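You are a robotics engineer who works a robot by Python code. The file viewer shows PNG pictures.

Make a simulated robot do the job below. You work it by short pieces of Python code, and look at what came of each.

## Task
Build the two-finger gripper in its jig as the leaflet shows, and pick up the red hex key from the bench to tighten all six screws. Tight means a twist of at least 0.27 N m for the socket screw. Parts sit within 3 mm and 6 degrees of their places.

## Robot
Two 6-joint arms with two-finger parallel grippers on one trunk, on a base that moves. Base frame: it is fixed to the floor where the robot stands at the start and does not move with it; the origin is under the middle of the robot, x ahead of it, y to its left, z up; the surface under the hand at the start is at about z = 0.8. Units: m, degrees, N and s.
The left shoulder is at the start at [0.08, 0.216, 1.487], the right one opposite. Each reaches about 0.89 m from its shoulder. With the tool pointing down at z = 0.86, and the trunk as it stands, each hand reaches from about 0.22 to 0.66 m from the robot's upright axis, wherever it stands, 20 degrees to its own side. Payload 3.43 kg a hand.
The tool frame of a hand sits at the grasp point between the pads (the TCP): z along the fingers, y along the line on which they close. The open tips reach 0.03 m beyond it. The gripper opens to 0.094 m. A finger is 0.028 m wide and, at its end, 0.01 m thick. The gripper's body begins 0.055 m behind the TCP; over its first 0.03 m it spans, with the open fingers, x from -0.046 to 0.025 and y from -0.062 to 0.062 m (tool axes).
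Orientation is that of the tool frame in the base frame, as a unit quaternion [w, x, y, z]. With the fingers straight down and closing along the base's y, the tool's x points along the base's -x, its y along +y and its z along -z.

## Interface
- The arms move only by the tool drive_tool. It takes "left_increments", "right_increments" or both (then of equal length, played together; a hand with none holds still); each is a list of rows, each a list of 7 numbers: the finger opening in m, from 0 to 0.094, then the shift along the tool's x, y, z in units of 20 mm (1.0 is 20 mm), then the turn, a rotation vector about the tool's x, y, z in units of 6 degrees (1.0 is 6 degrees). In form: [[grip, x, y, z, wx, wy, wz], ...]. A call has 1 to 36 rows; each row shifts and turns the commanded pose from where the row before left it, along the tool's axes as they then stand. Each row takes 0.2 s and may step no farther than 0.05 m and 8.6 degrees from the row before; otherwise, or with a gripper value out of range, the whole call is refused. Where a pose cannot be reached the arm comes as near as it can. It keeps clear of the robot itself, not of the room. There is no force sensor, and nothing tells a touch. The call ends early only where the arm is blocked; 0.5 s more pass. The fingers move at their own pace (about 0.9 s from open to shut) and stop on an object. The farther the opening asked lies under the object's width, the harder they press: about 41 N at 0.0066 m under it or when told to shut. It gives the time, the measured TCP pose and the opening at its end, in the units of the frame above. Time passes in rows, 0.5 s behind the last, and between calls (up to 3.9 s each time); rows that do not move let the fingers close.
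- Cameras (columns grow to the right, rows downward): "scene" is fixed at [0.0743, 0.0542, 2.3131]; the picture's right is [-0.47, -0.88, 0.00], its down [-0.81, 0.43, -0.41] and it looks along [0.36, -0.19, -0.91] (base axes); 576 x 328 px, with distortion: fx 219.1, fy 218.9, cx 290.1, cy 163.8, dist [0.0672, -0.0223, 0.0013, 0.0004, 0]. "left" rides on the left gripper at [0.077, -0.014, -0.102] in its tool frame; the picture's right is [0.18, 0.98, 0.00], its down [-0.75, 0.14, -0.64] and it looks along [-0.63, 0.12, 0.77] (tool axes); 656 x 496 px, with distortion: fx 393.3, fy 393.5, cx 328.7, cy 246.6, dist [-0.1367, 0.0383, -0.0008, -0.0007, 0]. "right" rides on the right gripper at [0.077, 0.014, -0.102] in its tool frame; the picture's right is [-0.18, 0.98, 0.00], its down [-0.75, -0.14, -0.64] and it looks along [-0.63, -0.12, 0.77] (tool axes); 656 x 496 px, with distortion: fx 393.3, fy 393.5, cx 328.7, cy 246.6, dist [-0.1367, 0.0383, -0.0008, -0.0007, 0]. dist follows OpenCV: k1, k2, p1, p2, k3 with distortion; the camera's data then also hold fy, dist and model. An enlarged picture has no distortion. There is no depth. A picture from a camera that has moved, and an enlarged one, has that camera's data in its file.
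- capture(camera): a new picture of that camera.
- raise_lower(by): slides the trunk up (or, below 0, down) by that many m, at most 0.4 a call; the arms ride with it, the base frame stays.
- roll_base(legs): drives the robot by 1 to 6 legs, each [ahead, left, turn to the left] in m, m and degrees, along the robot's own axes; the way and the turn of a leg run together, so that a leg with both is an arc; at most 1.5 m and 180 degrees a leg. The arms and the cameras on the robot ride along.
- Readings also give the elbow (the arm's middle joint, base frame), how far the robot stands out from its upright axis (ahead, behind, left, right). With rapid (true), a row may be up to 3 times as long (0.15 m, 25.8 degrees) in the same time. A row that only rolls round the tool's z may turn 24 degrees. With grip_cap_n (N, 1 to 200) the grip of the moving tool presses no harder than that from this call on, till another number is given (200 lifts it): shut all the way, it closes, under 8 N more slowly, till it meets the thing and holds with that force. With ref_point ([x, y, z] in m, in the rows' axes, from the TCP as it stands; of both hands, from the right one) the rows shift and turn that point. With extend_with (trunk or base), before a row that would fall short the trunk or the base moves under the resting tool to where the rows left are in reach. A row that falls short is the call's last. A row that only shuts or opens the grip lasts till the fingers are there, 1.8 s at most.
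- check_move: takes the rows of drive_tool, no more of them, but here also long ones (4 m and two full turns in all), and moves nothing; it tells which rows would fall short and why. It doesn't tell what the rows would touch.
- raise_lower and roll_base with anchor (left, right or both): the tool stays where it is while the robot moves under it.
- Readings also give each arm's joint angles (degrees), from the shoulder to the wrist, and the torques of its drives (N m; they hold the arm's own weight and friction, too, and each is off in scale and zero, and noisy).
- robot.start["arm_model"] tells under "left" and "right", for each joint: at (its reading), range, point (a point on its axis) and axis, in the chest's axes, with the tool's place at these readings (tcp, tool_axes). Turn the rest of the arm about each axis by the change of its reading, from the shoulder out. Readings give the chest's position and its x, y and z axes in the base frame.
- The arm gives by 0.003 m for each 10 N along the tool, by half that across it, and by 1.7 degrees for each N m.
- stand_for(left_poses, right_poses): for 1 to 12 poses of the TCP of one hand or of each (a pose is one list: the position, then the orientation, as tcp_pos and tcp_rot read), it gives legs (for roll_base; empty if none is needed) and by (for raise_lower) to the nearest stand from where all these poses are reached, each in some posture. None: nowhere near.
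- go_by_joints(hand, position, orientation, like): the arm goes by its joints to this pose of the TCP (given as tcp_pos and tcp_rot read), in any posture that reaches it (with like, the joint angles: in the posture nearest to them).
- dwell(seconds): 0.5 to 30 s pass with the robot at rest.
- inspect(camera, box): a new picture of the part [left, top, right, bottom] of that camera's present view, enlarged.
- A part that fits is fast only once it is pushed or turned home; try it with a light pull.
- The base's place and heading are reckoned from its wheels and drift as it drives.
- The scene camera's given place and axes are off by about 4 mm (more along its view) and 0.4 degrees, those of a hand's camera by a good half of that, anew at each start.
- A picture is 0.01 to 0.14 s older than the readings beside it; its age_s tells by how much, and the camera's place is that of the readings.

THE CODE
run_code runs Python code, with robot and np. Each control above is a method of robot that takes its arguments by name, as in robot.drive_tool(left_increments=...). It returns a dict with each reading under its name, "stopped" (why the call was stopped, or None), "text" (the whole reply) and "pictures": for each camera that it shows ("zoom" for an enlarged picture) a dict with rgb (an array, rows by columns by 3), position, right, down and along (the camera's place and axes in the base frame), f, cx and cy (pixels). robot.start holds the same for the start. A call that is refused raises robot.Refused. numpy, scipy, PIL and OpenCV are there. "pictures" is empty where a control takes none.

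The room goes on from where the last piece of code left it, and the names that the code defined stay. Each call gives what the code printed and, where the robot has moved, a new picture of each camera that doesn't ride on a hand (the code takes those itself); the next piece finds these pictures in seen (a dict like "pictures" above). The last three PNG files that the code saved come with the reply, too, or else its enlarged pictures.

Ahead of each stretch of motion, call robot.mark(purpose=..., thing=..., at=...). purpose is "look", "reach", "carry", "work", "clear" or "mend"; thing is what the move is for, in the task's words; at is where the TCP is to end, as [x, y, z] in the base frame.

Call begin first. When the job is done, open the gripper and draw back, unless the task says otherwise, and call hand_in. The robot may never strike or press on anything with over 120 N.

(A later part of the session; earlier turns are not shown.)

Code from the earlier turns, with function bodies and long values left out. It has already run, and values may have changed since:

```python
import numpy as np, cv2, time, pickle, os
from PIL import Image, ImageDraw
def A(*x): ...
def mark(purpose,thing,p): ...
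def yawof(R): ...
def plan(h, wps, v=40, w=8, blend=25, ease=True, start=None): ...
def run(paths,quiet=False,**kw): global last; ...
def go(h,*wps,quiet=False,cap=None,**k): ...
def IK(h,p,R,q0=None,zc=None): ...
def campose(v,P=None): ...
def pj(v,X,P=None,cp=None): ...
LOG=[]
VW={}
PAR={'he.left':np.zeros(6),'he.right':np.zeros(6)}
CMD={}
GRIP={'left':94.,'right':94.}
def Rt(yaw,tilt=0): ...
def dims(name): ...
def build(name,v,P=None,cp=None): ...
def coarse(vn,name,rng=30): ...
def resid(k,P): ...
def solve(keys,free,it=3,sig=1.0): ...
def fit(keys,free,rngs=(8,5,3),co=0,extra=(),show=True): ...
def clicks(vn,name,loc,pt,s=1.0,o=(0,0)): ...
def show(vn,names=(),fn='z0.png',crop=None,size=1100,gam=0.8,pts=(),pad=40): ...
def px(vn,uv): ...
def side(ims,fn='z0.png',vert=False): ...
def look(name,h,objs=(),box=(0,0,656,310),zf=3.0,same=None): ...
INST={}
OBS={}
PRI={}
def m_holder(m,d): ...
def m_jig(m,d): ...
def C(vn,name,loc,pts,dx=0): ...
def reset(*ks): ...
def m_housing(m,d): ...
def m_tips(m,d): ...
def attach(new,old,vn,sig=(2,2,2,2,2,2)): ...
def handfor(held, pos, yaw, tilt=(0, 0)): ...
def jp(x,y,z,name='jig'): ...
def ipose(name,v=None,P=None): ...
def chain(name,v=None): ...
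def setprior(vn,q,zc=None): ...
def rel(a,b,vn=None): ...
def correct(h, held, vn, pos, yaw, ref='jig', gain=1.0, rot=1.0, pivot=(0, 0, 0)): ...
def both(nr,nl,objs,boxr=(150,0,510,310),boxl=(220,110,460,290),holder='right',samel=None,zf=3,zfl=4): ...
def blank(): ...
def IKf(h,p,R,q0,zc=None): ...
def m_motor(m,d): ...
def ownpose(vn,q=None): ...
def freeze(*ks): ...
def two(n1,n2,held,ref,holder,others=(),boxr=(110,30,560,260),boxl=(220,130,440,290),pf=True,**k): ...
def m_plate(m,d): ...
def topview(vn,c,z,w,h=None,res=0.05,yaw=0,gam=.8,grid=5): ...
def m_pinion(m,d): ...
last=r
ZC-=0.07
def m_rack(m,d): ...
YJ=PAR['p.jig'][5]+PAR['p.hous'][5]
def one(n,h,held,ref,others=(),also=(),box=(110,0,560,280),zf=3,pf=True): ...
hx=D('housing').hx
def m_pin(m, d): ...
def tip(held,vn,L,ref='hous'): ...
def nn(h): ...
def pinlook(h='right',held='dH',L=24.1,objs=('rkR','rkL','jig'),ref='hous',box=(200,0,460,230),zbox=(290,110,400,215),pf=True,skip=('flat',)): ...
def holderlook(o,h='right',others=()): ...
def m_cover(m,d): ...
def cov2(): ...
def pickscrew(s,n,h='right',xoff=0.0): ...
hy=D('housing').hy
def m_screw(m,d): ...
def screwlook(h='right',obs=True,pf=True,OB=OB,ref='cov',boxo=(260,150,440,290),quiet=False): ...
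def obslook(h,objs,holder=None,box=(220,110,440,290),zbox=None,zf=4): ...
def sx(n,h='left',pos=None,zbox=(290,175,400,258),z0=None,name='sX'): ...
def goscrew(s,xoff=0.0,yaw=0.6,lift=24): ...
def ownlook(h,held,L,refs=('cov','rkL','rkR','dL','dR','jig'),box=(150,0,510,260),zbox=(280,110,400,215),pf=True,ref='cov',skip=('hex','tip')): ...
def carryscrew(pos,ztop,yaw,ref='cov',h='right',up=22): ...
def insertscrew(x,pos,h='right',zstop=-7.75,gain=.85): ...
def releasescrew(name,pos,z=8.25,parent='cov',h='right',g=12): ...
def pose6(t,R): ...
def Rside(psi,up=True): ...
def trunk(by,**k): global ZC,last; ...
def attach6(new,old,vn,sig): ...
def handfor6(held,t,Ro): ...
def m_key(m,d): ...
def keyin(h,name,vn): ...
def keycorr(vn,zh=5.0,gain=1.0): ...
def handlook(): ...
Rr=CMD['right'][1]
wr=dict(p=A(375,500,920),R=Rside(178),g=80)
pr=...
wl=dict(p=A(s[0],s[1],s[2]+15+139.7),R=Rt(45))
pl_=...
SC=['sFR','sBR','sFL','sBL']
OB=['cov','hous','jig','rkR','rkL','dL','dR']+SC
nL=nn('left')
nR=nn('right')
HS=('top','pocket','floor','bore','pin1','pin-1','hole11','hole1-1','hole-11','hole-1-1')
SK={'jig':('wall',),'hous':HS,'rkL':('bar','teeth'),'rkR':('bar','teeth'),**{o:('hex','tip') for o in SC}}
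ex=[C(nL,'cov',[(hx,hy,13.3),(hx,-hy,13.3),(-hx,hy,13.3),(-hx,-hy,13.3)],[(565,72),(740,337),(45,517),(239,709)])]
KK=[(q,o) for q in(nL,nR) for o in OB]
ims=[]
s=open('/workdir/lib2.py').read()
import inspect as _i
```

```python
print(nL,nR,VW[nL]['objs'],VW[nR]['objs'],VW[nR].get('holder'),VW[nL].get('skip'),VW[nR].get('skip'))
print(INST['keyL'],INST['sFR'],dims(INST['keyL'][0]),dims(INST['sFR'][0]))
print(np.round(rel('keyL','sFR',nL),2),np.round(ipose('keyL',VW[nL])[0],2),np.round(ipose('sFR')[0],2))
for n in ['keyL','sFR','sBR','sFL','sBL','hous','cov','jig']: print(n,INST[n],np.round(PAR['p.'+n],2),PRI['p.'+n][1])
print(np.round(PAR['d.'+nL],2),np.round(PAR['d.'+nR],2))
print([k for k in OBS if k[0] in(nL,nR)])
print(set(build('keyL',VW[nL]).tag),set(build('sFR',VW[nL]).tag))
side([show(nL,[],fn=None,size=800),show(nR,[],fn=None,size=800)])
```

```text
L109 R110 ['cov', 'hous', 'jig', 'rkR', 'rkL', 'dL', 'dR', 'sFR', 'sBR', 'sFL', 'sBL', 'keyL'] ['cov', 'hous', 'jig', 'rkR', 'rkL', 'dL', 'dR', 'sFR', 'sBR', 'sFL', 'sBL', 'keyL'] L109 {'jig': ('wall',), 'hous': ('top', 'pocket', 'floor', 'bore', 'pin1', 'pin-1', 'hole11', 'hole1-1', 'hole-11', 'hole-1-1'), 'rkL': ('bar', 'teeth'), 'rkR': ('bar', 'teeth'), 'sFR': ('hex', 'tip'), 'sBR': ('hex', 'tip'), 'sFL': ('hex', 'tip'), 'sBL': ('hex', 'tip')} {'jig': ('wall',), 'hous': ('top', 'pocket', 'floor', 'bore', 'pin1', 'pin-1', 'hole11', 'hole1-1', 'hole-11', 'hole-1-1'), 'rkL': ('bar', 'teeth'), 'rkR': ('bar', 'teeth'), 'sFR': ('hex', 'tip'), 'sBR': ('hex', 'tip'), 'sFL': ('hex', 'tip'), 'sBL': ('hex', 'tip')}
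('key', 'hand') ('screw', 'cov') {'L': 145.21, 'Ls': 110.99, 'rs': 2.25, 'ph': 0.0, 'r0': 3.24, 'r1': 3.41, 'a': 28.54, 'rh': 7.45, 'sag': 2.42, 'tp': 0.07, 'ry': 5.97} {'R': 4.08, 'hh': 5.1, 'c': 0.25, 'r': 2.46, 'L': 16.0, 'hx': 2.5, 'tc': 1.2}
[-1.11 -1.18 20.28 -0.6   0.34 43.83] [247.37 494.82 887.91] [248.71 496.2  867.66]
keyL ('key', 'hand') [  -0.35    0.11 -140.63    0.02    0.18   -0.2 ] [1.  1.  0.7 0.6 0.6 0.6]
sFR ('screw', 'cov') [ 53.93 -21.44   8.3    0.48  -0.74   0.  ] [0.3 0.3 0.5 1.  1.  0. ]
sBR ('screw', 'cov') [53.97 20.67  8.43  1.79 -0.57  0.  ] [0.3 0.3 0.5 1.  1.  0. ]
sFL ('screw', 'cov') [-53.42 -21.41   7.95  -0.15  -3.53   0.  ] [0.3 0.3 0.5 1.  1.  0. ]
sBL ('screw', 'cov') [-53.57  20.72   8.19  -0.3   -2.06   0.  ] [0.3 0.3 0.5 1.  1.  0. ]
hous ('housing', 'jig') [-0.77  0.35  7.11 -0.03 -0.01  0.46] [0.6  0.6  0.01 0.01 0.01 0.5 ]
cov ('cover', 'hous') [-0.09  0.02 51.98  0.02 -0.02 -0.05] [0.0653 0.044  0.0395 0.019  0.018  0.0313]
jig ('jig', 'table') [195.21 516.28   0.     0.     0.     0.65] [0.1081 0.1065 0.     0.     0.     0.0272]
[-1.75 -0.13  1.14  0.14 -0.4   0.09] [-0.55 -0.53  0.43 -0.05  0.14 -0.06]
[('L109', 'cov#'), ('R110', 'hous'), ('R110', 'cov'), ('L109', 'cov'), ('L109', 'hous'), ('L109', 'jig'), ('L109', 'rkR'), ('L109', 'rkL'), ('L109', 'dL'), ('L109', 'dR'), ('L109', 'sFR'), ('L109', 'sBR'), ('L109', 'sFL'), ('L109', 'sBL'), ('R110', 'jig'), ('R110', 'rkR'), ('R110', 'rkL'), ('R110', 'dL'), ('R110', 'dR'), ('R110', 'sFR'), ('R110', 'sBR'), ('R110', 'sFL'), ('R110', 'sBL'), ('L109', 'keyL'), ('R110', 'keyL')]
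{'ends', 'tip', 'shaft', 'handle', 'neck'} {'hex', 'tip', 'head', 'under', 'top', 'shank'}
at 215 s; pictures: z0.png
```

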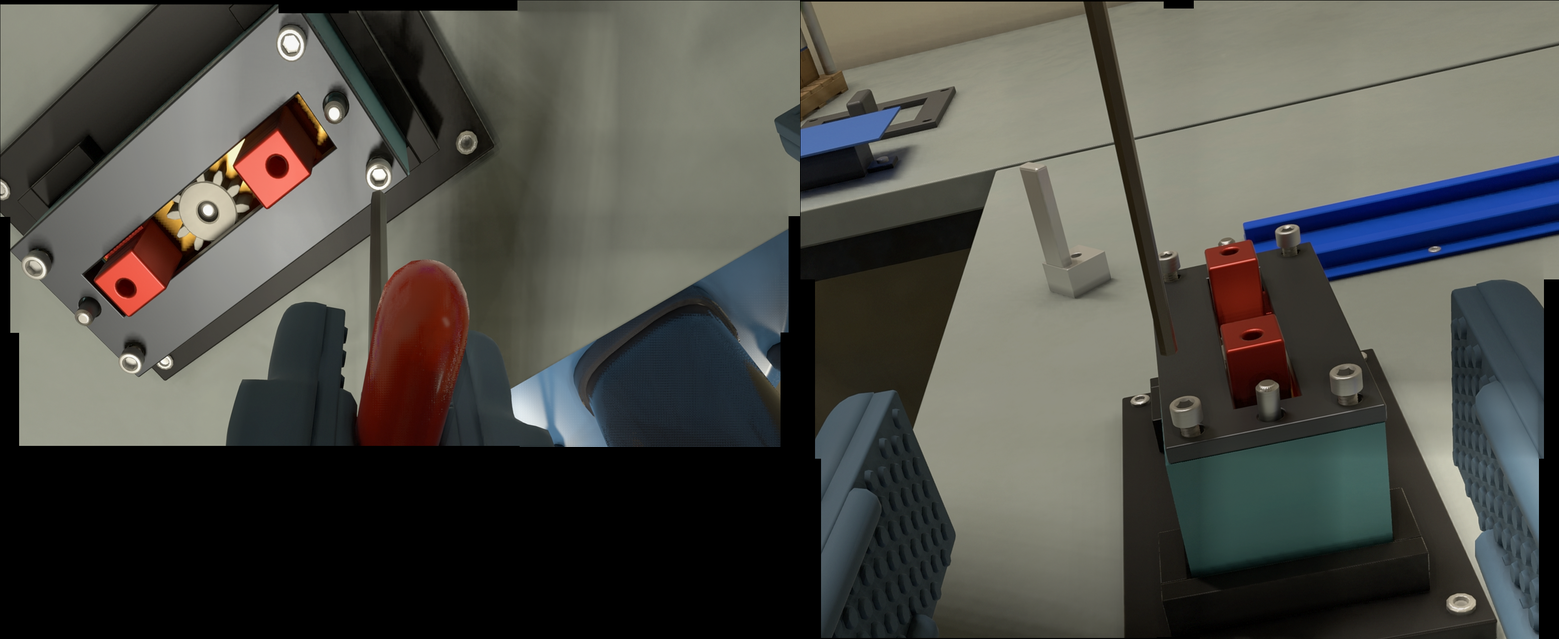

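```python
def klook(s,zf=3,free_key=True,pr=True,rb=(150,0,480,300)):
    global nL,nR
    objs=list(OB)
    if 'keyL' not in objs: objs.append('keyL')
    nL=nn('left');vl=look(nL,'left',objs,box=(110,0,460,260),zf=zf);vl['skip']=dict(VW['L109']['skip'])
    nR=nn('right');vr=look(nR,'right',objs,box=rb,zf=zf);vr['skip']=dict(VW['L109']['skip']);vr['holder']=nL
    for n in objs:
        if INST[n][0]=='screw':
            vl['skip'][n]=('hex','tip');vr['skip'][n]=('hex','tip')
    ks=[(v,o) for v in(nL,nR) for o in objs if o not in('jig',)]
    PRI['p.keyL']=(PAR['p.keyL'].copy(),A(.5,.5,.4,.3,.3,.3))
    fit([k for k in ks if k[1]!='keyL'],['d.'+nL,'d.'+nR],rngs=(8,5),show=False)
    fit(ks,['d.'+nL,'d.'+nR,'p.'+s]+(['p.keyL'] if free_key else []),rngs=(6,4,3),show=False)
    t=ipose('keyL',VW[nL])[0];c=ipose(s)[0]+A(0,0,5.1)
    if pr:
        print('; '.join(f"{k[0]}/{k[1]} {len(OBS[k]['idx'])}/{OBS[k]['n']} {np.median(abs(resid(k,PAR))):.2f}" for k in ks if k in OBS and len(OBS[k]['idx']) and k[1] in(s,'keyL','cov')))
        print('tip-head',np.round(t-c,2),'screw',np.round(PAR['p.'+s],2),'key',np.round(PAR['p.keyL'],2),'dL',np.round(PAR['d.'+nL],2),'dR',np.round(PAR['d.'+nR],2))
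    return t-c
def kshow(s,ov=True,w=14,size=520):
    ims=[]
    for vn in(nL,nR):
        v=VW[vn];c=ipose(s)[0]+A(0,0,4);uv=pj(v,c)[0];r=w*v['f']/np.linalg.norm(c-campose(v)[0])
        cr=[uv[0]-r,uv[1]-r*1.1,uv[0]+r,uv[1]+r*.9]
        ims.append(show(vn,['keyL',s] if ov else [],fn=None,crop=cr,size=size*1.25))
    side(ims)
print(OB)
t=ipose('keyL',VW[nL])[0];c=ipose('sFR')[0]+A(0,0,5.1)
p=CMD['left'][0]+(c+A(0,0,2.5)-t)
mark('work','red hex key into the front right cover screw',p)
go('left',dict(p=p,R=Rt(30.6)),v=8,w=6)
e=klook('sFR');kshow('sFR')
```

```text
['cov', 'hous', 'jig', 'rkR', 'rkL', 'dL', 'dR', 'sFR', 'sBR', 'sFL', 'sBL']
l t=216.1 cmd [ 249.5  496.5 1014.7] yaw 30.6 d [-1.4  1.1  0.7] dr [ 0.2  -0.28 -0.01] g 15.5 q [-39.7, 4.9, 0.0, 104.9, 0.2, -109.4, 149.6] tq [0.43, 10.6, 0.64, 7.05, -0.05, 0.04, 0.02] chest 1506
L111/cov 116/116 0.92; L111/sFR 41/41 1.03; L111/keyL 93/95 0.41; R112/cov 148/149 0.49; R112/sFR 51/51 0.37; R112/keyL 60/65 0.22
tip-head [-0.28  0.97  3.12] screw [ 53.79 -21.36   8.24  -0.3   -0.95   0.  ] key [   0.09    0.19 -140.6     0.04    0.01   -0.21] dL [-1.7  -0.13  1.66  0.29 -0.21 -0.04] dR [-0.82 -0.59  0.41 -0.15  0.14 -0.07]
at 216 s; pictures: scene, z0.png
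```

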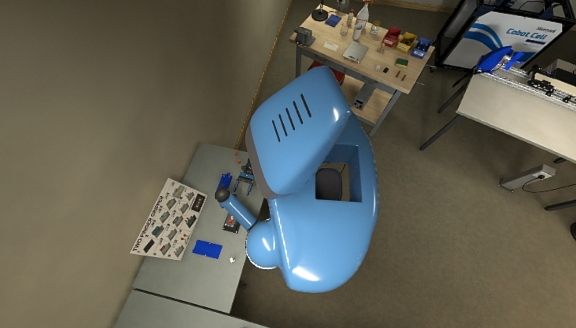

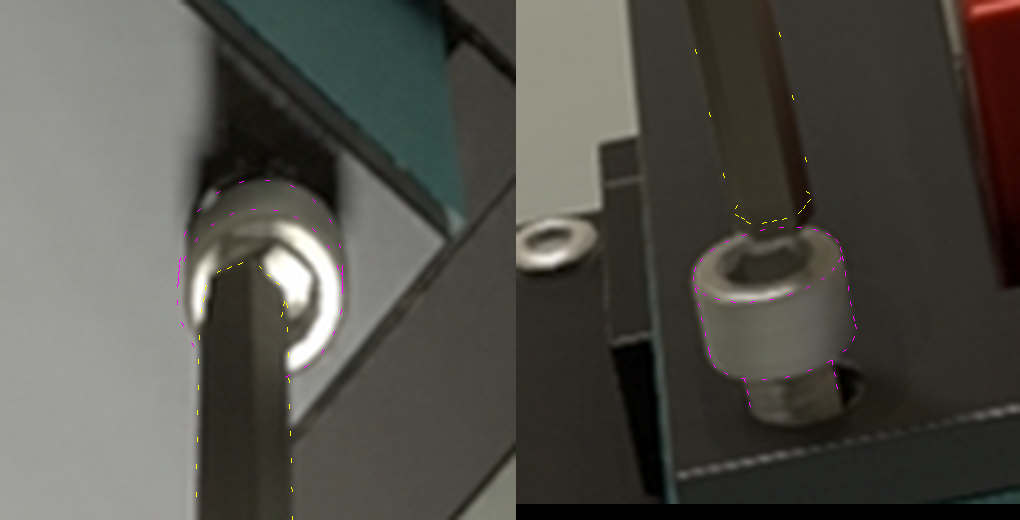

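```python
ims=[]
for vn in(nL,nR):
    v=VW[vn];c=ipose('sFR')[0]+A(0,0,6);uv=pj(v,c)[0];r=9*v['f']/np.linalg.norm(c-campose(v)[0])
    ims.append(show(vn,[],fn=None,crop=[uv[0]-r,uv[1]-r,uv[0]+r,uv[1]+r],size=800,gam=0.5).resize((640,640),Image.LANCZOS))
side(ims,'z1.png')
show(nL,['cov','sFR','sBR','sFL','sBL','dL','dR','rkL','rkR'],fn='z2.png',size=1500)
```

```text
at 216 s; pictures: z1.png, z2.png
```

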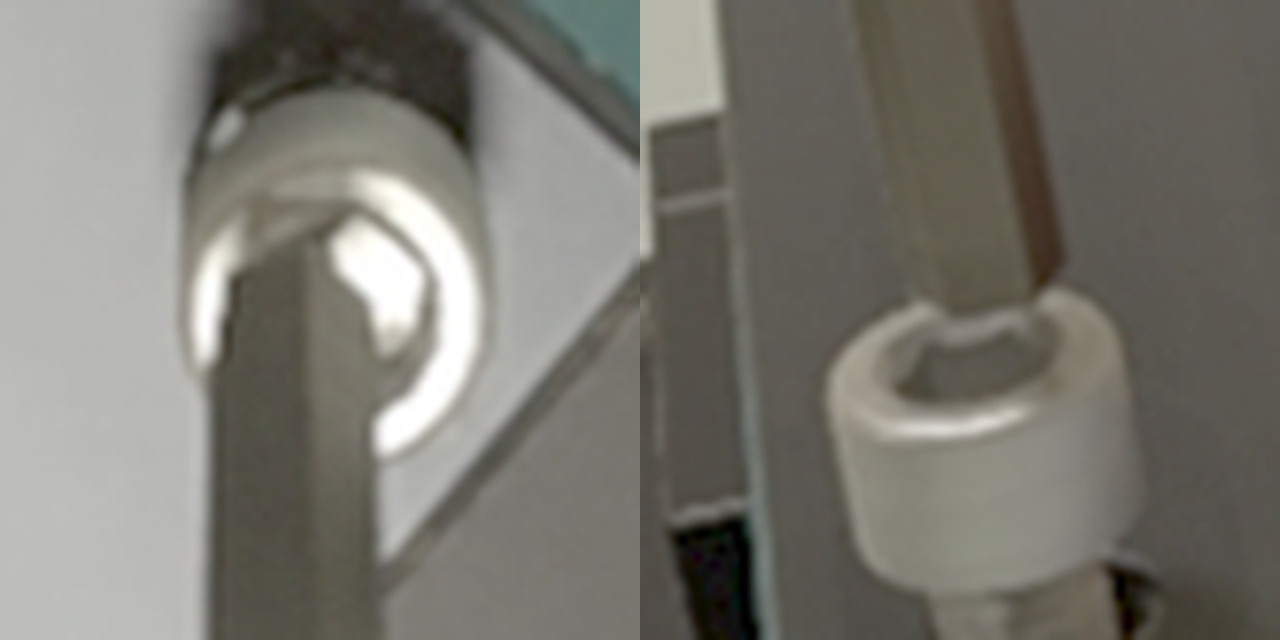

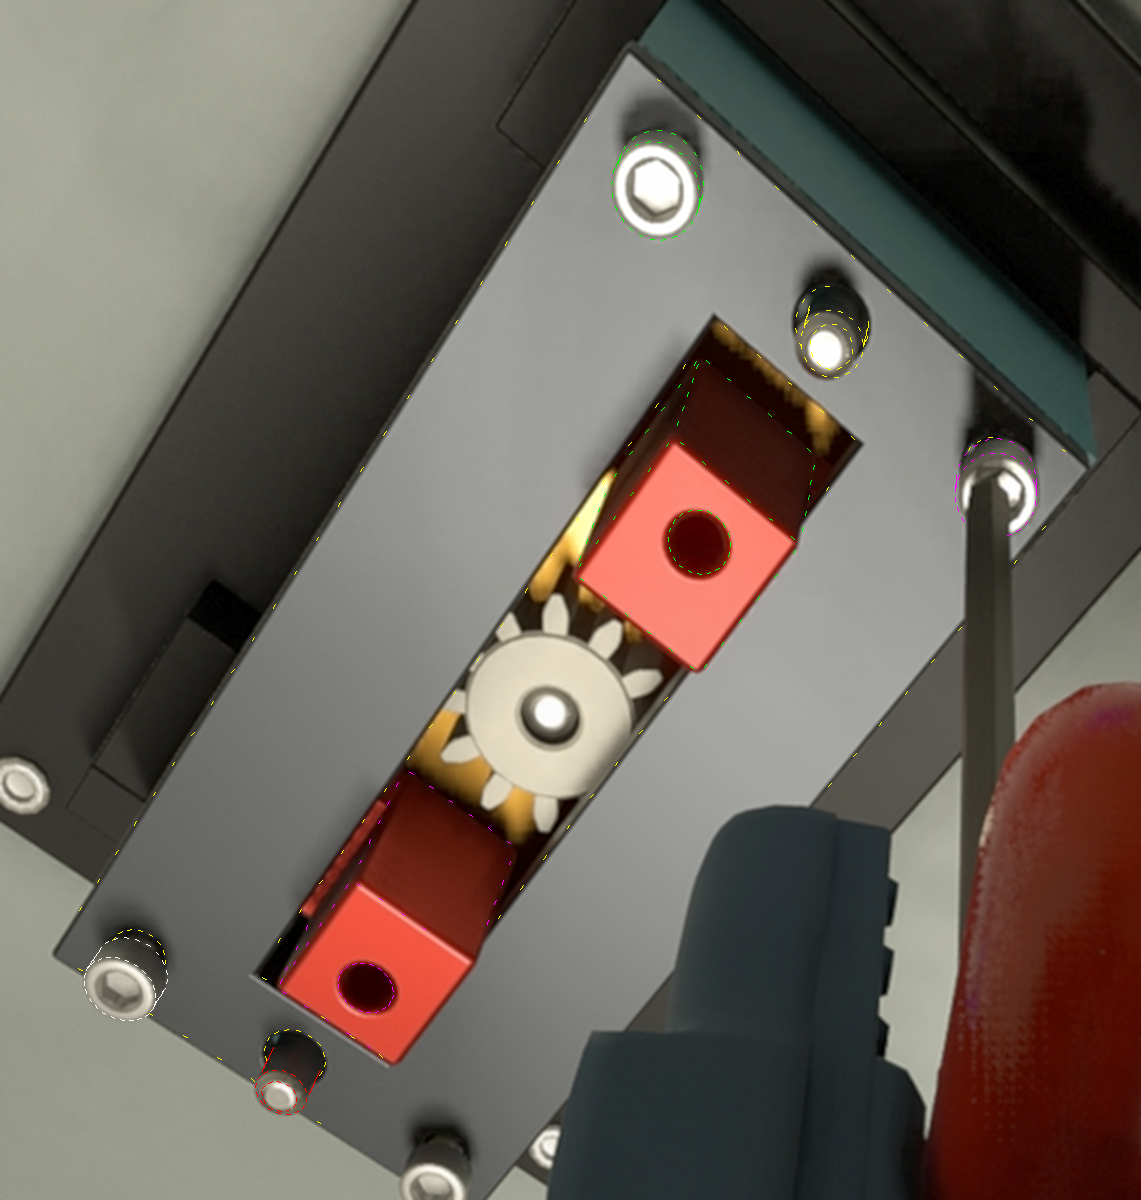

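```python
p=CMD['left'][0]+A(0.55,-0.85,0)
go('left',dict(p=p+A(0,0,-1.2),n=1),dict(p=p+A(0,0,-7),n=3),ease=False,blend=5)
e=klook('sFR');kshow('sFR',ov=False)
```

```text
l t=217.3 cmd [ 250.   495.6 1007.7] yaw 30.6 d [-0.1  2.1  6.5] dr [ 0.36 -0.3   0.12] g 15.5 q [-39.9, 4.8, 0.0, 104.5, 0.2, -109.0, 149.9] tq [0.76, 5.97, 0.41, 2.91, -0.02, 0.39, -0.06] chest 1507
L113/cov 112/113 0.97; L113/sFR 41/41 1.24; L113/keyL 93/95 0.35; R114/cov 149/150 0.52; R114/sFR 48/48 0.31; R114/keyL 65/66 0.26
tip-head [1.24 0.1  0.41] screw [ 53.71 -21.39   8.21   1.17  -1.56   0.  ] key [   0.03    0.15 -141.06    0.07   -0.05   -0.26] dL [-0.61  0.02  6.38  0.23 -0.14  0.1 ] dR [-0.92 -1.33  0.56 -0.16  0.15 -0.06]
at 217 s; pictures: scene, z0.png
```

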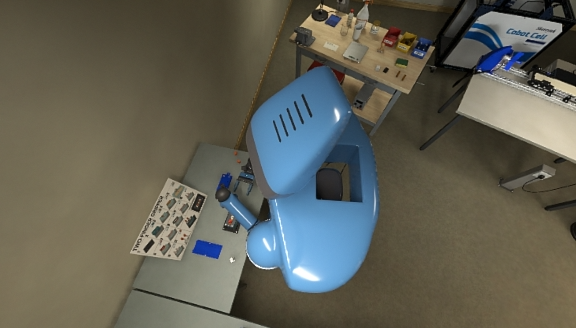

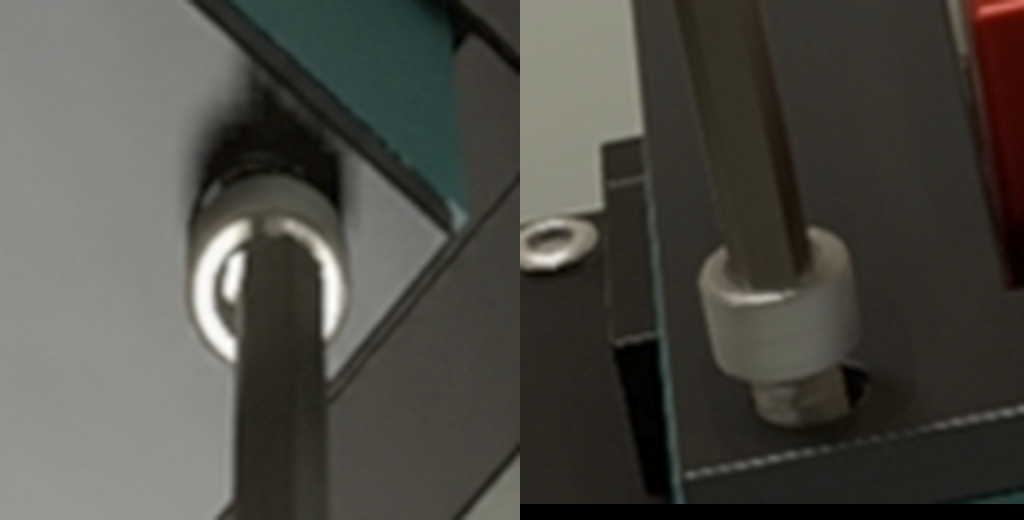

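```python
p=CMD['left'][0]+A(-1.0,0,5.8)
mark('mend','red hex key into the front right cover screw',p)
go('left',dict(p=p,n=2),ease=False)
e=klook('sFR');kshow('sFR',ov=False)
```

```text
l t=218.0 cmd [ 249.   495.6 1013.5] yaw 30.6 d [0.2 2.  0.8] dr [ 0.13 -0.19  0.12] g 15.5 q [-39.8, 4.6, 0.0, 104.9, 0.2, -109.3, 149.8] tq [0.12, 11.11, 0.34, 6.6, -0.09, -0.13, 0.02] chest 1506
L115/cov 116/116 0.97; L115/sFR 41/41 1.35; L115/keyL 92/95 0.33; R116/cov 150/150 0.47; R116/sFR 48/48 0.33; R116/keyL 65/65 0.24
tip-head [0.04 0.07 1.13] screw [ 53.69 -21.41   8.21   1.13  -1.85   0.  ] key [  -0.      0.14 -141.13    0.05   -0.05   -0.33] dL [-0.9   0.03  1.37  0.22 -0.18  0.08] dR [-0.55 -0.68 -0.01 -0.16  0.16 -0.06]
at 218 s; pictures: scene, z0.png
```

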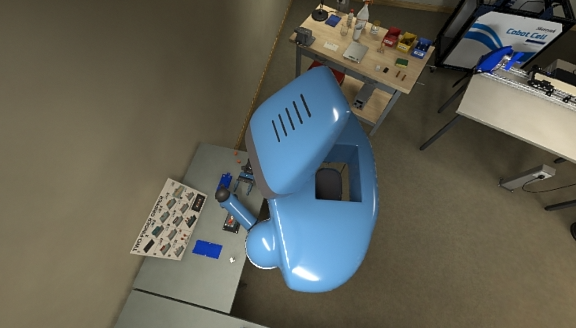

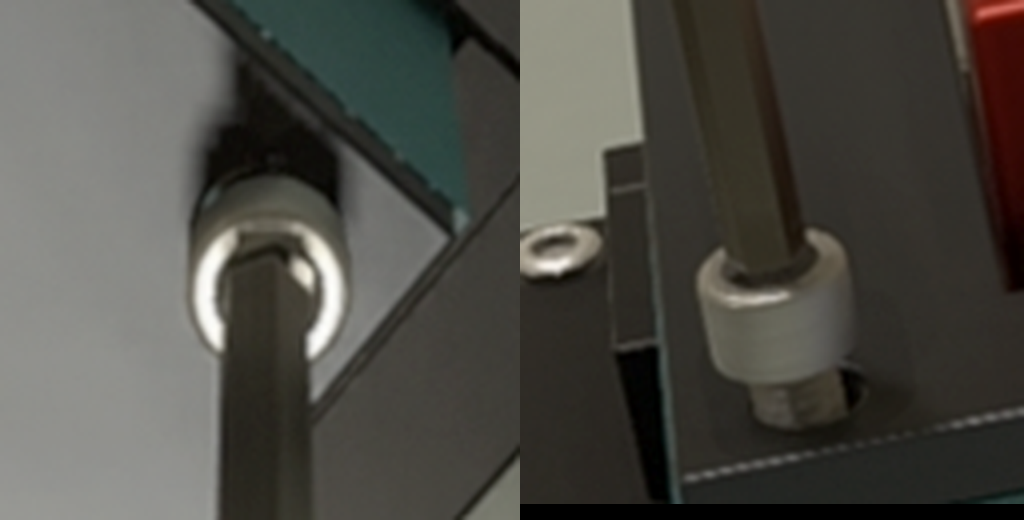

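```python
p=CMD['left'][0]+A(-.1,0,-5.5)
mark('work','red hex key into the front right cover screw',p)
go('left',dict(p=p,n=3),ease=False)
e=klook('sFR');kshow('sFR',ov=False)
```

```text
l t=218.9 cmd [ 248.9  495.6 1008. ] yaw 30.6 d [0.3 1.9 3.5] dr [ 0.13 -0.19  0.12] g 15.5 q [-39.8, 4.6, 0.0, 104.2, 0.2, -108.5, 149.8] tq [0.04, 9.16, 0.25, 6.17, -0.13, 0.29, 0.06] chest 1506
L117/cov 111/112 0.96; L117/sFR 41/41 1.17; L117/keyL 82/83 0.26; R118/cov 149/150 0.50; R118/sFR 48/48 0.25; R118/keyL 55/55 0.22
tip-head [ 0.16  0.04 -2.61] screw [ 53.72 -21.43   8.18   0.87  -1.84   0.  ] key [  -0.07    0.09 -141.21    0.03   -0.05   -0.47] dL [-0.65  0.02  3.18  0.24 -0.19  0.11] dR [-0.56 -1.06  0.19 -0.1   0.15 -0.07]
at 219 s; pictures: scene, z0.png
```

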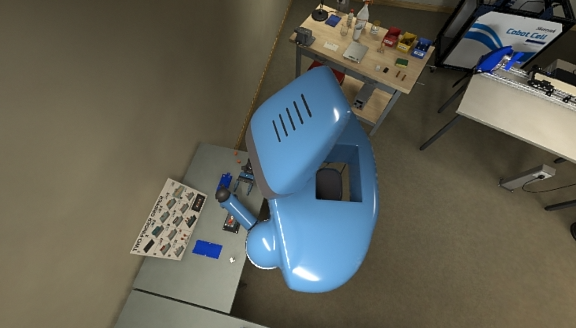

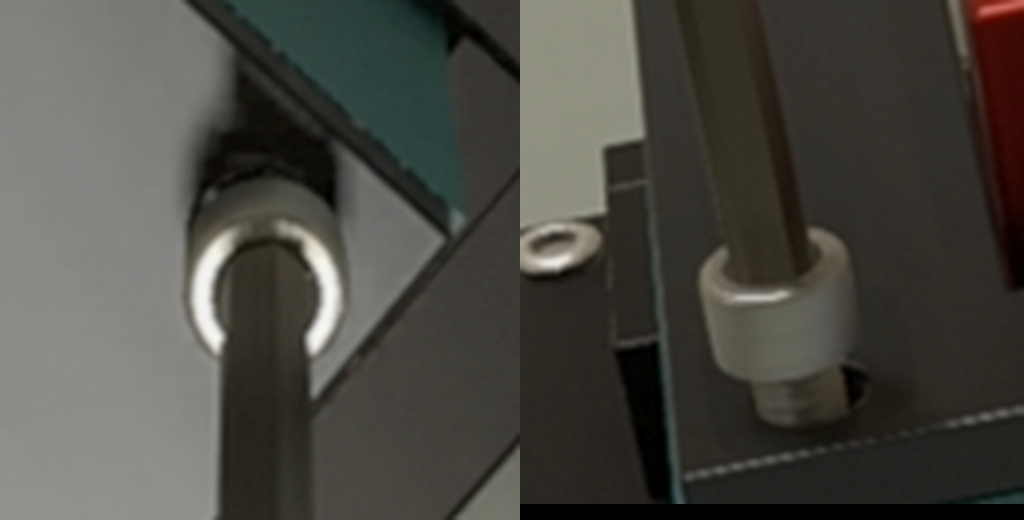

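```python
def roll(deg,w=22,quiet=False,ease=True):
    return go('left',dict(turn=[0,0,-deg],w=w),quiet=quiet,ease=ease)
mark('work','turn the front right cover screw in with the red hex key',CMD['left'][0])
roll(315)
PRI['p.sFR']=(PAR['p.sFR'].copy(),A(.3,.3,2,1,1,0))
e=klook('sFR');kshow('sFR',ov=False)
```

```text
l t=222.7 cmd [ 248.9  495.6 1008. ] yaw 75.6 d [0.1 2.3 2.7] dr [ 0.11 -0.47 -0.27] g 15.5 q [-39.6, 4.6, 0.0, 104.1, 0.3, -108.5, -165.6] tq [0.51, 9.45, 0.14, 5.81, 0.08, -0.1, -0.07] chest 1506
L119/cov 133/133 1.28; L119/sFR 40/40 1.71; L119/keyL 82/83 0.88; R120/cov 149/149 0.47; R120/sFR 46/46 0.66; R120/keyL 55/55 0.25
tip-head [ 0.11 -0.12 -2.64] screw [ 54.08 -21.54   7.9    2.92  -1.89   0.  ] key [  -0.2    -0.12 -141.24    0.04    0.04    0.03] dL [-0.76  0.39  2.9   0.08 -0.29 -0.17] dR [-0.4  -0.9   0.22 -0.13  0.12 -0.09]
at 223 s; pictures: scene, z0.png
```

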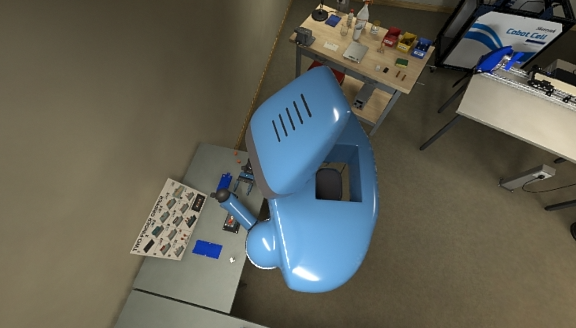

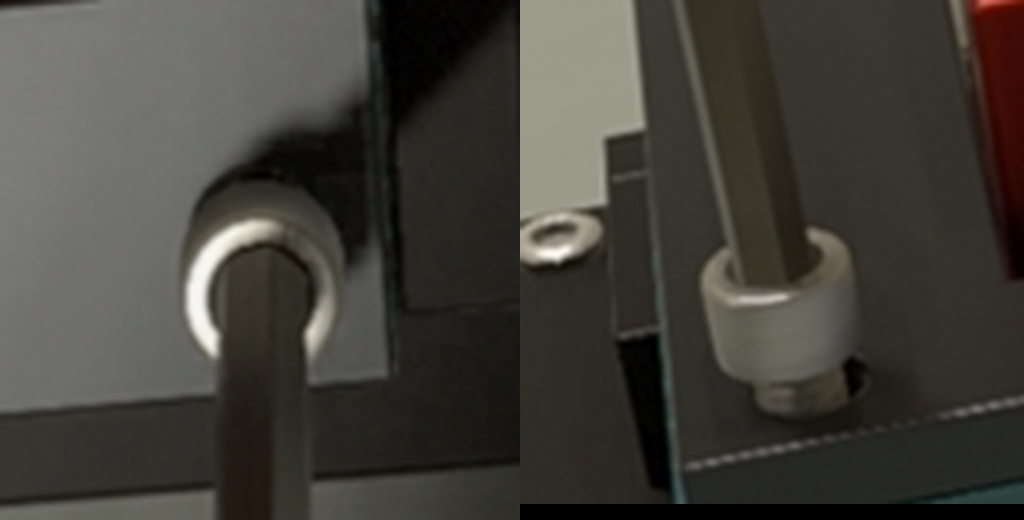

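```python
def headz(s,vn,xy,pr=True):
    sv=(PAR['p.'+s].copy(),PRI['p.'+s]);sd=PAR['d.'+vn].copy()
    near=['cov','dR','dL','rkR','rkL']
    fit([(vn,o) for o in near],['d.'+vn],rngs=(4,3),show=False)
    PAR['p.'+s][:2]=xy;PAR['p.'+s][3:]=0;PRI['p.'+s]=(PAR['p.'+s].copy(),A(.02,.3,3,0,0,0))
    fit([(vn,s)],['p.'+s],rngs=(10,6,3,3),show=False)
    x=PAR['p.'+s].copy();r=np.median(abs(resid((vn,s),PAR)))
    if pr: print(vn,np.round(x[:3],3),'res %.2f'%r)
    PAR['p.'+s],PRI['p.'+s]=sv;PAR['d.'+vn]=sd
    return x[2]
for vn in['R110','R112','R114','R116','R118','R120']: headz('sFR',vn,(53.75,-21.4))
print(dims('cover'))
```

```text
R110 [ 53.75  -21.582   8.333] res 0.29
R112 [ 53.75  -21.566   8.371] res 0.27
R114 [ 53.75  -21.526   8.336] res 0.21
R116 [ 53.75  -21.541   8.38 ] res 0.26
R118 [ 53.75  -21.54    8.337] res 0.21
R120 [ 53.75  -21.535   7.656] res 0.29
{'a': 59.83, 'b': 28.9, 't': 4.78, 'sa': 46.71, 'sb': 9.11, 'hx': 53.61, 'hy': 21.04, 'r1': 3.16, 'r2': 3.64}
at 223 s; pictures: none, as the robot has not moved
```

```python
def segs(h,*items):
    st=(CMD[h][0],CMD[h][1],GRIP[h]);out=[]
    for it in items:
        it=dict(it);e=it.pop('ease',True);b=it.pop('blend',25)
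        ps=plan(h,it.pop('wps',None) or [it],start=st,ease=e,blend=b);out+=ps;st=ps[-1]
    return out
def rollit(deg,w=23): return dict(turn=[0,0,-deg],w=w)
KS=dict(zin=1008.0,z0=8.34)
def zin(z): return KS['zin']-(KS['z0']-z)
HZ={'sFR':7.656}
def sxy(s): return PAR['p.'+s][:2].copy()
SXY={'sFR':(53.75,-21.53)}
def setscrew(s,z):
    PAR['p.'+s]=A(*SXY[s],z,0,0,0);PRI['p.'+s]=(PAR['p.'+s].copy(),A(.15,.15,.1,0,0,0))
p=CMD['left'][0].copy();p[2]=zin(HZ['sFR'])+6.3
mark('work','lift the red hex key and wind it back for the next turn',p)
run({'left':segs('left',dict(p=p,n=2,ease=False),rollit(-310))})
setscrew('sFR',HZ['sFR'])
e=klook('sFR');kshow('sFR',ov=False);headz('sFR',nR,SXY['sFR'])
```

```text
l t=226.6 cmd [ 248.9  495.6 1013.6] yaw 25.6 d [-1.   1.4  1.4] dr [ 0.13 -0.19  0.27] g 15.5 q [-39.7, 4.7, 0.0, 104.8, 0.1, -109.3, 144.9] tq [0.21, 10.77, 0.31, 7.03, -0.08, 0.02, -0.04] chest 1507
L121/cov 104/104 0.89; L121/sFR 41/41 1.07; L121/keyL 92/95 0.36; R122/cov 147/149 0.45; R122/sFR 45/46 0.38; R122/keyL 66/66 0.22
tip-head [-0.98 -0.03  1.38] screw [ 53.77 -21.34   7.63   0.     0.     0.  ] key [  -0.09    0.1  -141.48    0.07   -0.04   -0.06] dL [-1.61  0.2   1.32  0.16 -0.15  0.39] dR [-0.6   0.12 -0.02 -0.1   0.13  0.11]
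R122 [ 53.75  -21.572   7.721] res 0.26
at 227 s; pictures: scene, z0.png
```

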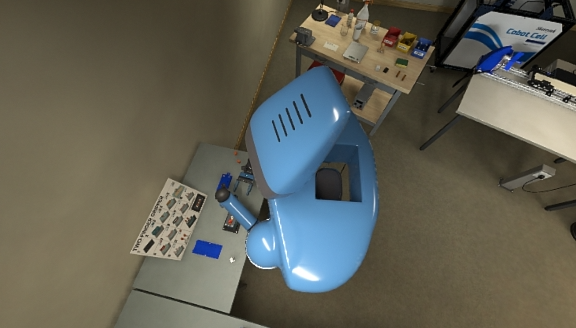

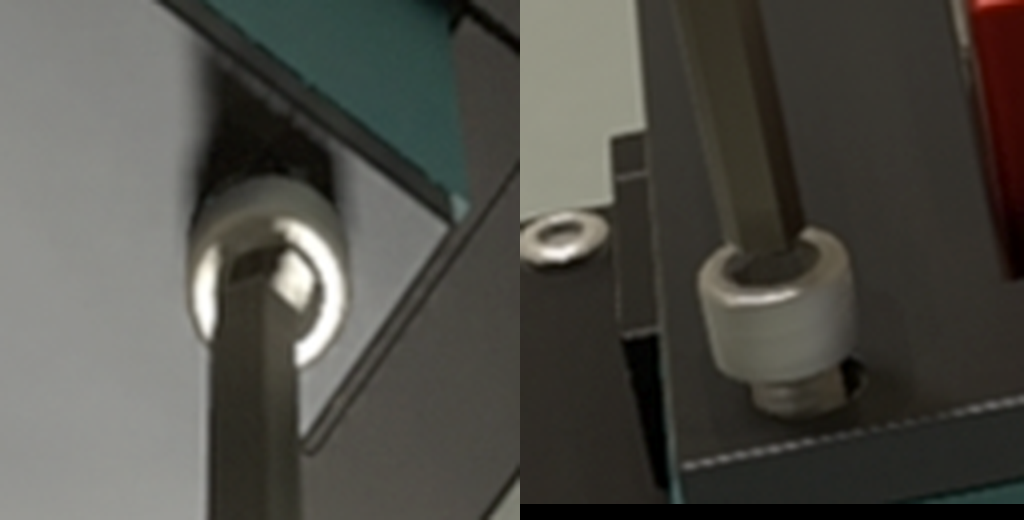

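```python
PAR['p.keyL'][2]=-141.0
_src_k=klook
def klook(s,zf=3,free_key=True,pr=True,rb=(150,0,480,300)):
    global nL,nR
    objs=list(OB)+['keyL']
    nL=nn('left');vl=look(nL,'left',objs,box=(110,0,460,260),zf=zf);vl['skip']=dict(VW['L109']['skip'])
    nR=nn('right');vr=look(nR,'right',objs,box=rb,zf=zf);vr['skip']=dict(VW['L109']['skip']);vr['holder']=nL
    for n in objs:
        if INST[n][0]=='screw':
            vl['skip'][n]=('hex','tip');vr['skip'][n]=('hex','tip')
    vl['skip']['keyL']=('tip',);vr['skip']['keyL']=('tip',)
    ks=[(v,o) for v in(nL,nR) for o in objs if o not in('jig',)]
    PRI['p.keyL']=(PAR['p.keyL'].copy(),A(.3,.3,0,.2,.2,.3))
    fit([k for k in ks if k[1]!='keyL'],['d.'+nL,'d.'+nR],rngs=(8,5),show=False)
    fit(ks,['d.'+nL,'d.'+nR,'p.'+s]+(['p.keyL'] if free_key else []),rngs=(6,4,3),show=False)
    t=ipose('keyL',VW[nL])[0];c=ipose(s)[0]+A(0,0,5.1)
    if pr:
        print('; '.join(f"{k[0]}/{k[1]} {len(OBS[k]['idx'])}/{OBS[k]['n']} {np.median(abs(resid(k,PAR))):.2f}" for k in ks if k in OBS and len(OBS[k]['idx']) and k[1] in(s,'keyL','cov')))
        print('  tip-head',np.round(t-c,2),'screw',np.round(PAR['p.'+s][:3],2),'key',np.round(PAR['p.keyL'],2),'dL',np.round(PAR['d.'+nL],2))
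    return t-c
HZ['sFR']=7.69
p=CMD['left'][0]+A(0.4,0,0);p[2]=zin(HZ['sFR'])
mark('work','turn the front right cover screw in with the red hex key',p)
go('left',dict(p=p,n=3),ease=False)
e=klook('sFR');kshow('sFR',ov=False)
```

```text
l t=227.3 cmd [ 249.3  495.6 1007.4] yaw 25.6 d [-1.   1.3  5.6] dr [ 0.06 -0.1   0.03] g 15.5 q [-39.9, 4.9, 0.0, 104.2, -0.1, -109.1, 144.8] tq [-0.31, 8.09, 0.41, 3.54, 0.09, 0.53, 0.06] chest 1506
L123/cov 104/104 0.94; L123/sFR 41/41 1.10; L123/keyL 82/84 0.41; R124/cov 147/149 0.46; R124/sFR 42/45 0.39; R124/keyL 55/55 0.26
  tip-head [-0.66  0.37  0.46] screw [ 53.72 -21.32   7.61] key [  -0.02    0.12 -141.      0.07   -0.     -0.02] dL [-1.03  0.72  6.17  0.1   0.16  0.29]
at 227 s; pictures: scene, z0.png
```

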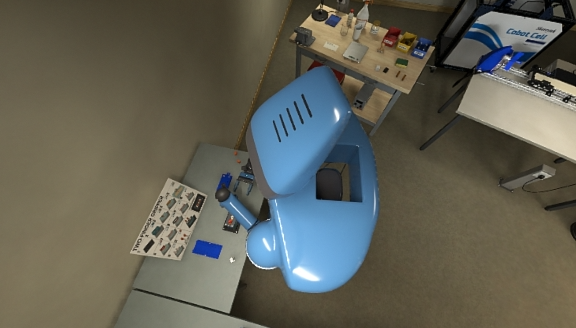

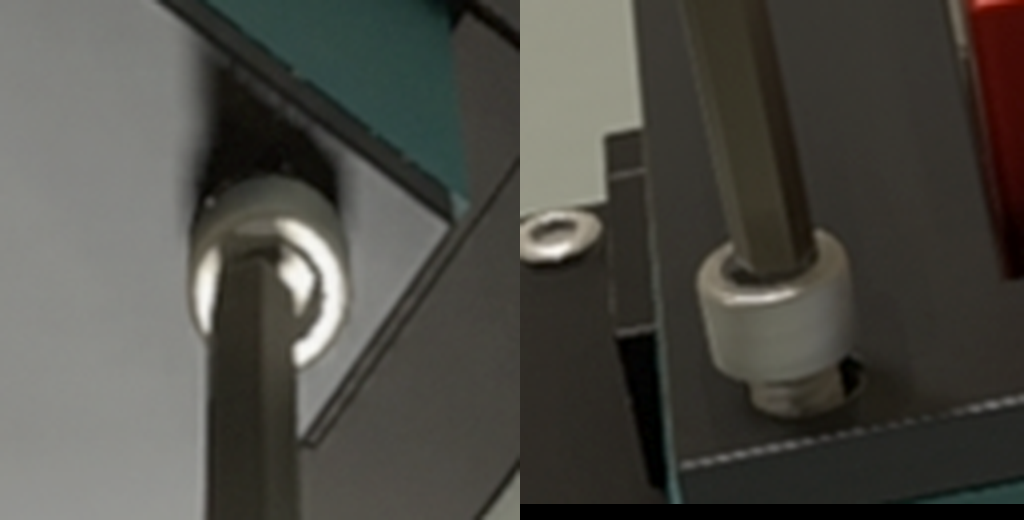

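```python
c=ipose('sFR')[0]
ims=[]
for vn,dz in(('L111',8.34-7.65),('L121',0),('L123',0),('R112',.69),('R122',0),('R124',0)):
    im=topview(vn,c[:2],c[2]+5.1+dz,11,11,res=0.025,gam=0.7,grid=50)
    ims.append(im if isinstance(im,Image.Image) else Image.fromarray(im))
a=Image.new('RGB',(ims[0].width*3,ims[0].height*2))
for i,im in enumerate(ims): a.paste(im,(i%3*ims[0].width,i//3*ims[0].height))
a.save('z0.png')
```

```text
at 227 s; pictures: z0.png
```

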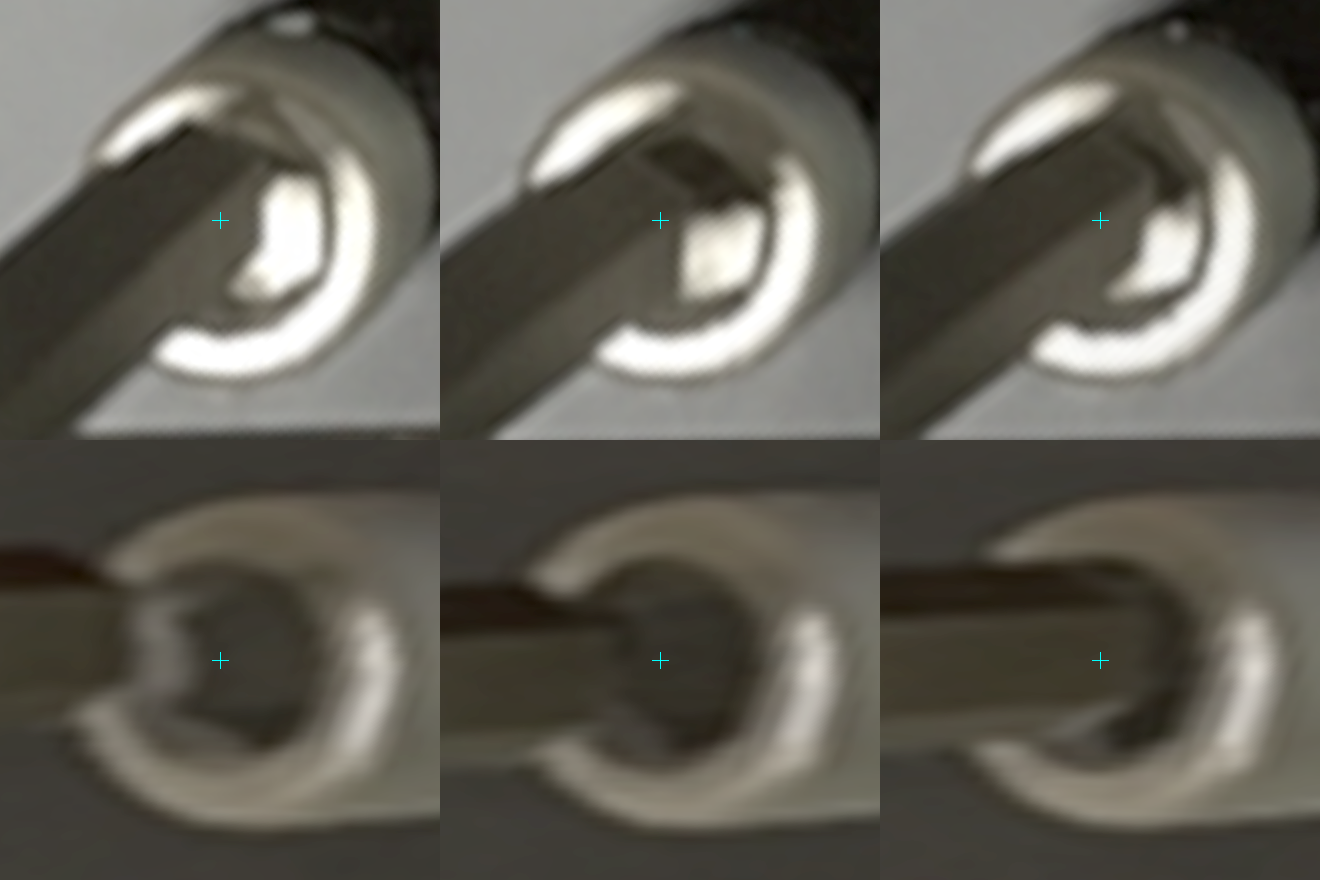

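```python
p=CMD['left'][0]+A(0.35,-0.2,0);p[2]=zin(HZ['sFR'])+5.5
mark('mend','red hex key into the front right cover screw',p)
go('left',dict(p=p,n=2),ease=False)
e=klook('sFR');kshow('sFR',ov=False)
for L_ in [l for l in LOG if l[0]=='left'][-10:]:
    q,_=IK('left',*L_[1],q0=L_[3],zc=ZC)
    print(L_[6],np.round(L_[1][0],2),np.round(np.array(L_[3])-q,1)[[0,1,3,4,5,6]],L_[4],L_[5])
```

```text
l t=228.1 cmd [ 249.7  495.4 1012.8] yaw 25.6 d [-0.1  1.4  1.7] dr [ 0.03 -0.25 -0.08] g 15.5 q [-39.9, 4.7, 0.0, 104.7, 0.1, -109.3, 144.9] tq [0.54, 10.85, 0.29, 6.76, 0.01, -0.08, -0.01] chest 1507
L125/cov 109/109 0.88; L125/sFR 41/41 1.14; L125/keyL 82/84 0.40; R126/cov 148/148 0.47; R126/sFR 43/45 0.33; R126/keyL 55/55 0.18
  tip-head [ 0.3  -0.28  1.26] screw [ 53.61 -21.45   7.61] key [  -0.21    0.08 -141.      0.06    0.07    0.05] dL [-0.98  0.16  1.46  0.15 -0.08  0.29]
209.0 [350.59 558.84 981.89] [ 0.2  0.1 -0.1  0.1 -0.2 -0.3] [0.15, 15.99, 0.33, 7.01, -0.12, 0.06, -0.03] [0.3025, -0.0971, 1.5061]
215.1 [ 248.14  495.07 1027.4 ] [ 0.3 -0.1  0.3  0.3  0.1 -0.2] [-0.33, 11.57, 0.34, 6.66, -0.07, 0.0, -0.04] [0.3026, -0.097, 1.5061]
216.1 [ 249.48  496.46 1014.74] [ 0.3 -0.1  0.4  0.2  0.1 -0.3] [0.43, 10.6, 0.64, 7.05, -0.05, 0.04, 0.02] [0.3024, -0.0971, 1.5061]
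217.3 [ 250.03  495.61 1007.74] [ 0.2  0.1  0.9  0.2 -0.7 -0.1] [0.76, 5.97, 0.41, 2.91, -0.02, 0.39, -0.06] [0.3009, -0.0986, 1.5073]
218.0 [ 249.03  495.61 1013.54] [ 0.2 -0.3  0.4  0.2  0.  -0.1] [0.12, 11.11, 0.34, 6.6, -0.09, -0.13, 0.02] [0.3025, -0.0963, 1.506]
218.9 [ 248.93  495.61 1008.04] [ 0.2 -0.1  0.5  0.2 -0.1 -0.1] [0.04, 9.16, 0.25, 6.17, -0.13, 0.29, 0.06] [0.3023, -0.0988, 1.5064]
222.7 [ 248.93  495.61 1008.04] [ 0.4 -0.1  0.4  0.3 -0.1 -0.5] [0.51, 9.45, 0.14, 5.81, 0.08, -0.1, -0.07] [0.3025, -0.0985, 1.5063]
226.6 [ 248.93  495.61 1013.62] [ 0.3 -0.2  0.3  0.1  0.1  0. ] [0.21, 10.77, 0.31, 7.03, -0.08, 0.02, -0.04] [0.3012, -0.0961, 1.5069]
227.3 [ 249.33  495.61 1007.35] [ 0.1  0.2  0.6 -0.1 -0.8 -0.1] [-0.31, 8.09, 0.41, 3.54, 0.09, 0.53, 0.06] [0.302, -0.0984, 1.5065]
228.1 [ 249.68  495.41 1012.85] [ 0.2 -0.2  0.3  0.1 -0.1 -0.1] [0.54, 10.85, 0.29, 6.76, 0.01, -0.08, -0.01] [0.3025, -0.0971, 1.5067]
at 228 s; pictures: scene, z0.png
```

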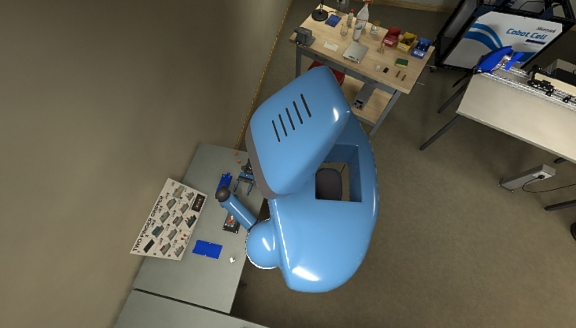

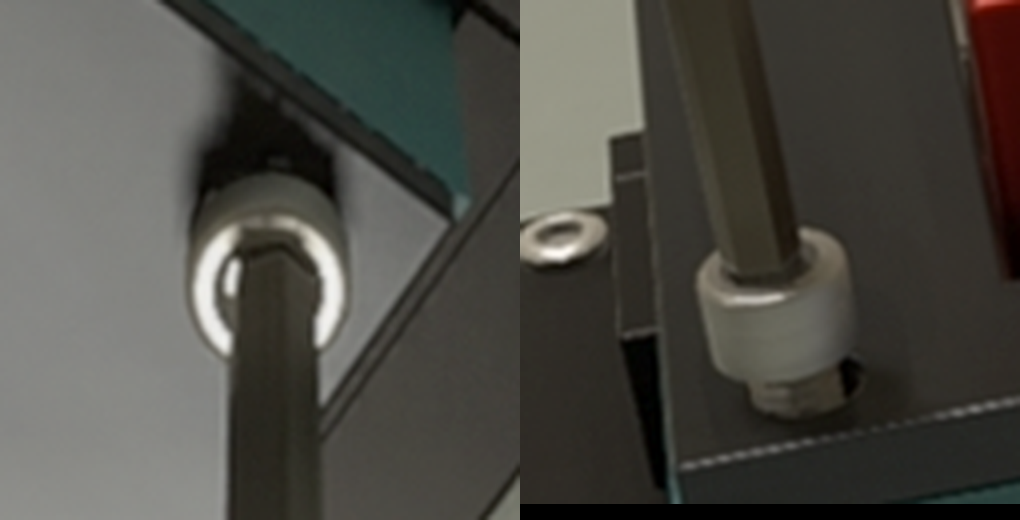

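```python
p=CMD['left'][0]+A(-0.3,0.1,0);p[2]=zin(HZ['sFR'])
mark('work','turn the front right cover screw in with the red hex key',p)
go('left',dict(p=A(p[0],p[1],CMD['left'][0][2]-1),n=1),dict(p=p,n=2),ease=False,blend=1)
e=klook('sFR');kshow('sFR',ov=False)
```

```text
l t=229.0 cmd [ 249.4  495.5 1007.4] yaw 25.6 d [0.3 1.4 5.7] dr [ 0.06 -0.1  -0.08] g 15.5 q [-39.9, 4.9, 0.0, 104.2, 0.0, -109.0, 144.8] tq [-0.44, 7.55, 0.16, 3.68, -0.04, 0.33, 0.05] chest 1507
L127/cov 106/106 0.81; L127/sFR 41/41 1.30; L127/keyL 82/84 0.46; R128/cov 148/148 0.45; R128/sFR 44/45 0.33; R128/keyL 56/56 0.21
  tip-head [ 0.19 -0.02 -0.02] screw [ 53.68 -21.37   7.61] key [  -0.22    0.04 -141.      0.04    0.08    0.1 ] dL [-0.42  0.5   5.69  0.13  0.04  0.27]
at 229 s; pictures: scene, z0.png
```

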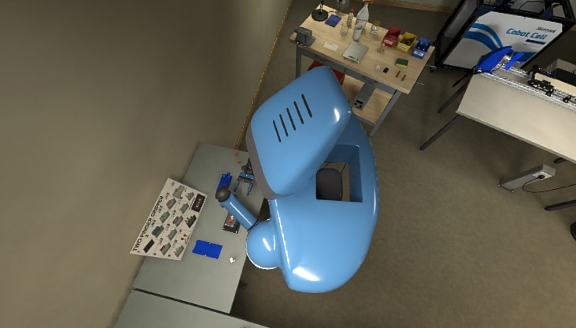

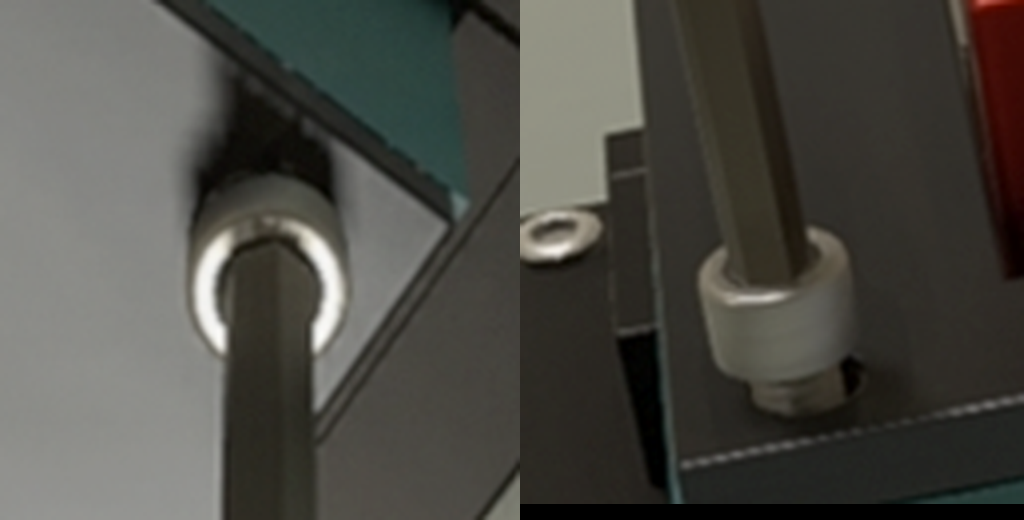

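```python
roll(10,w=5,ease=False)
e=klook('sFR');kshow('sFR',ov=False)
```

```text
l t=229.8 cmd [ 249.4  495.5 1007.4] yaw 15.6 d [0.5 2.2 2.6] dr [-0.   -0.    0.25] g 15.5 q [-40.0, 4.8, 0.0, 103.9, 0.0, -108.7, 134.9] tq [0.32, 9.36, 0.32, 5.24, -0.04, 0.24, -0.03] chest 1506
L129/cov 78/78 0.65; L129/sFR 40/40 1.20; L129/keyL 79/81 0.62; R130/cov 147/148 0.47; R130/sFR 44/45 0.30; R130/keyL 55/55 0.22
  tip-head [ 0.24 -0.06 -2.42] screw [ 53.69 -21.39   7.62] key [  -0.28   -0.15 -141.     -0.01    0.12    0.31] dL [-0.32  0.81  3.3   0.04  0.05  0.31]
at 230 s; pictures: scene, z0.png
```

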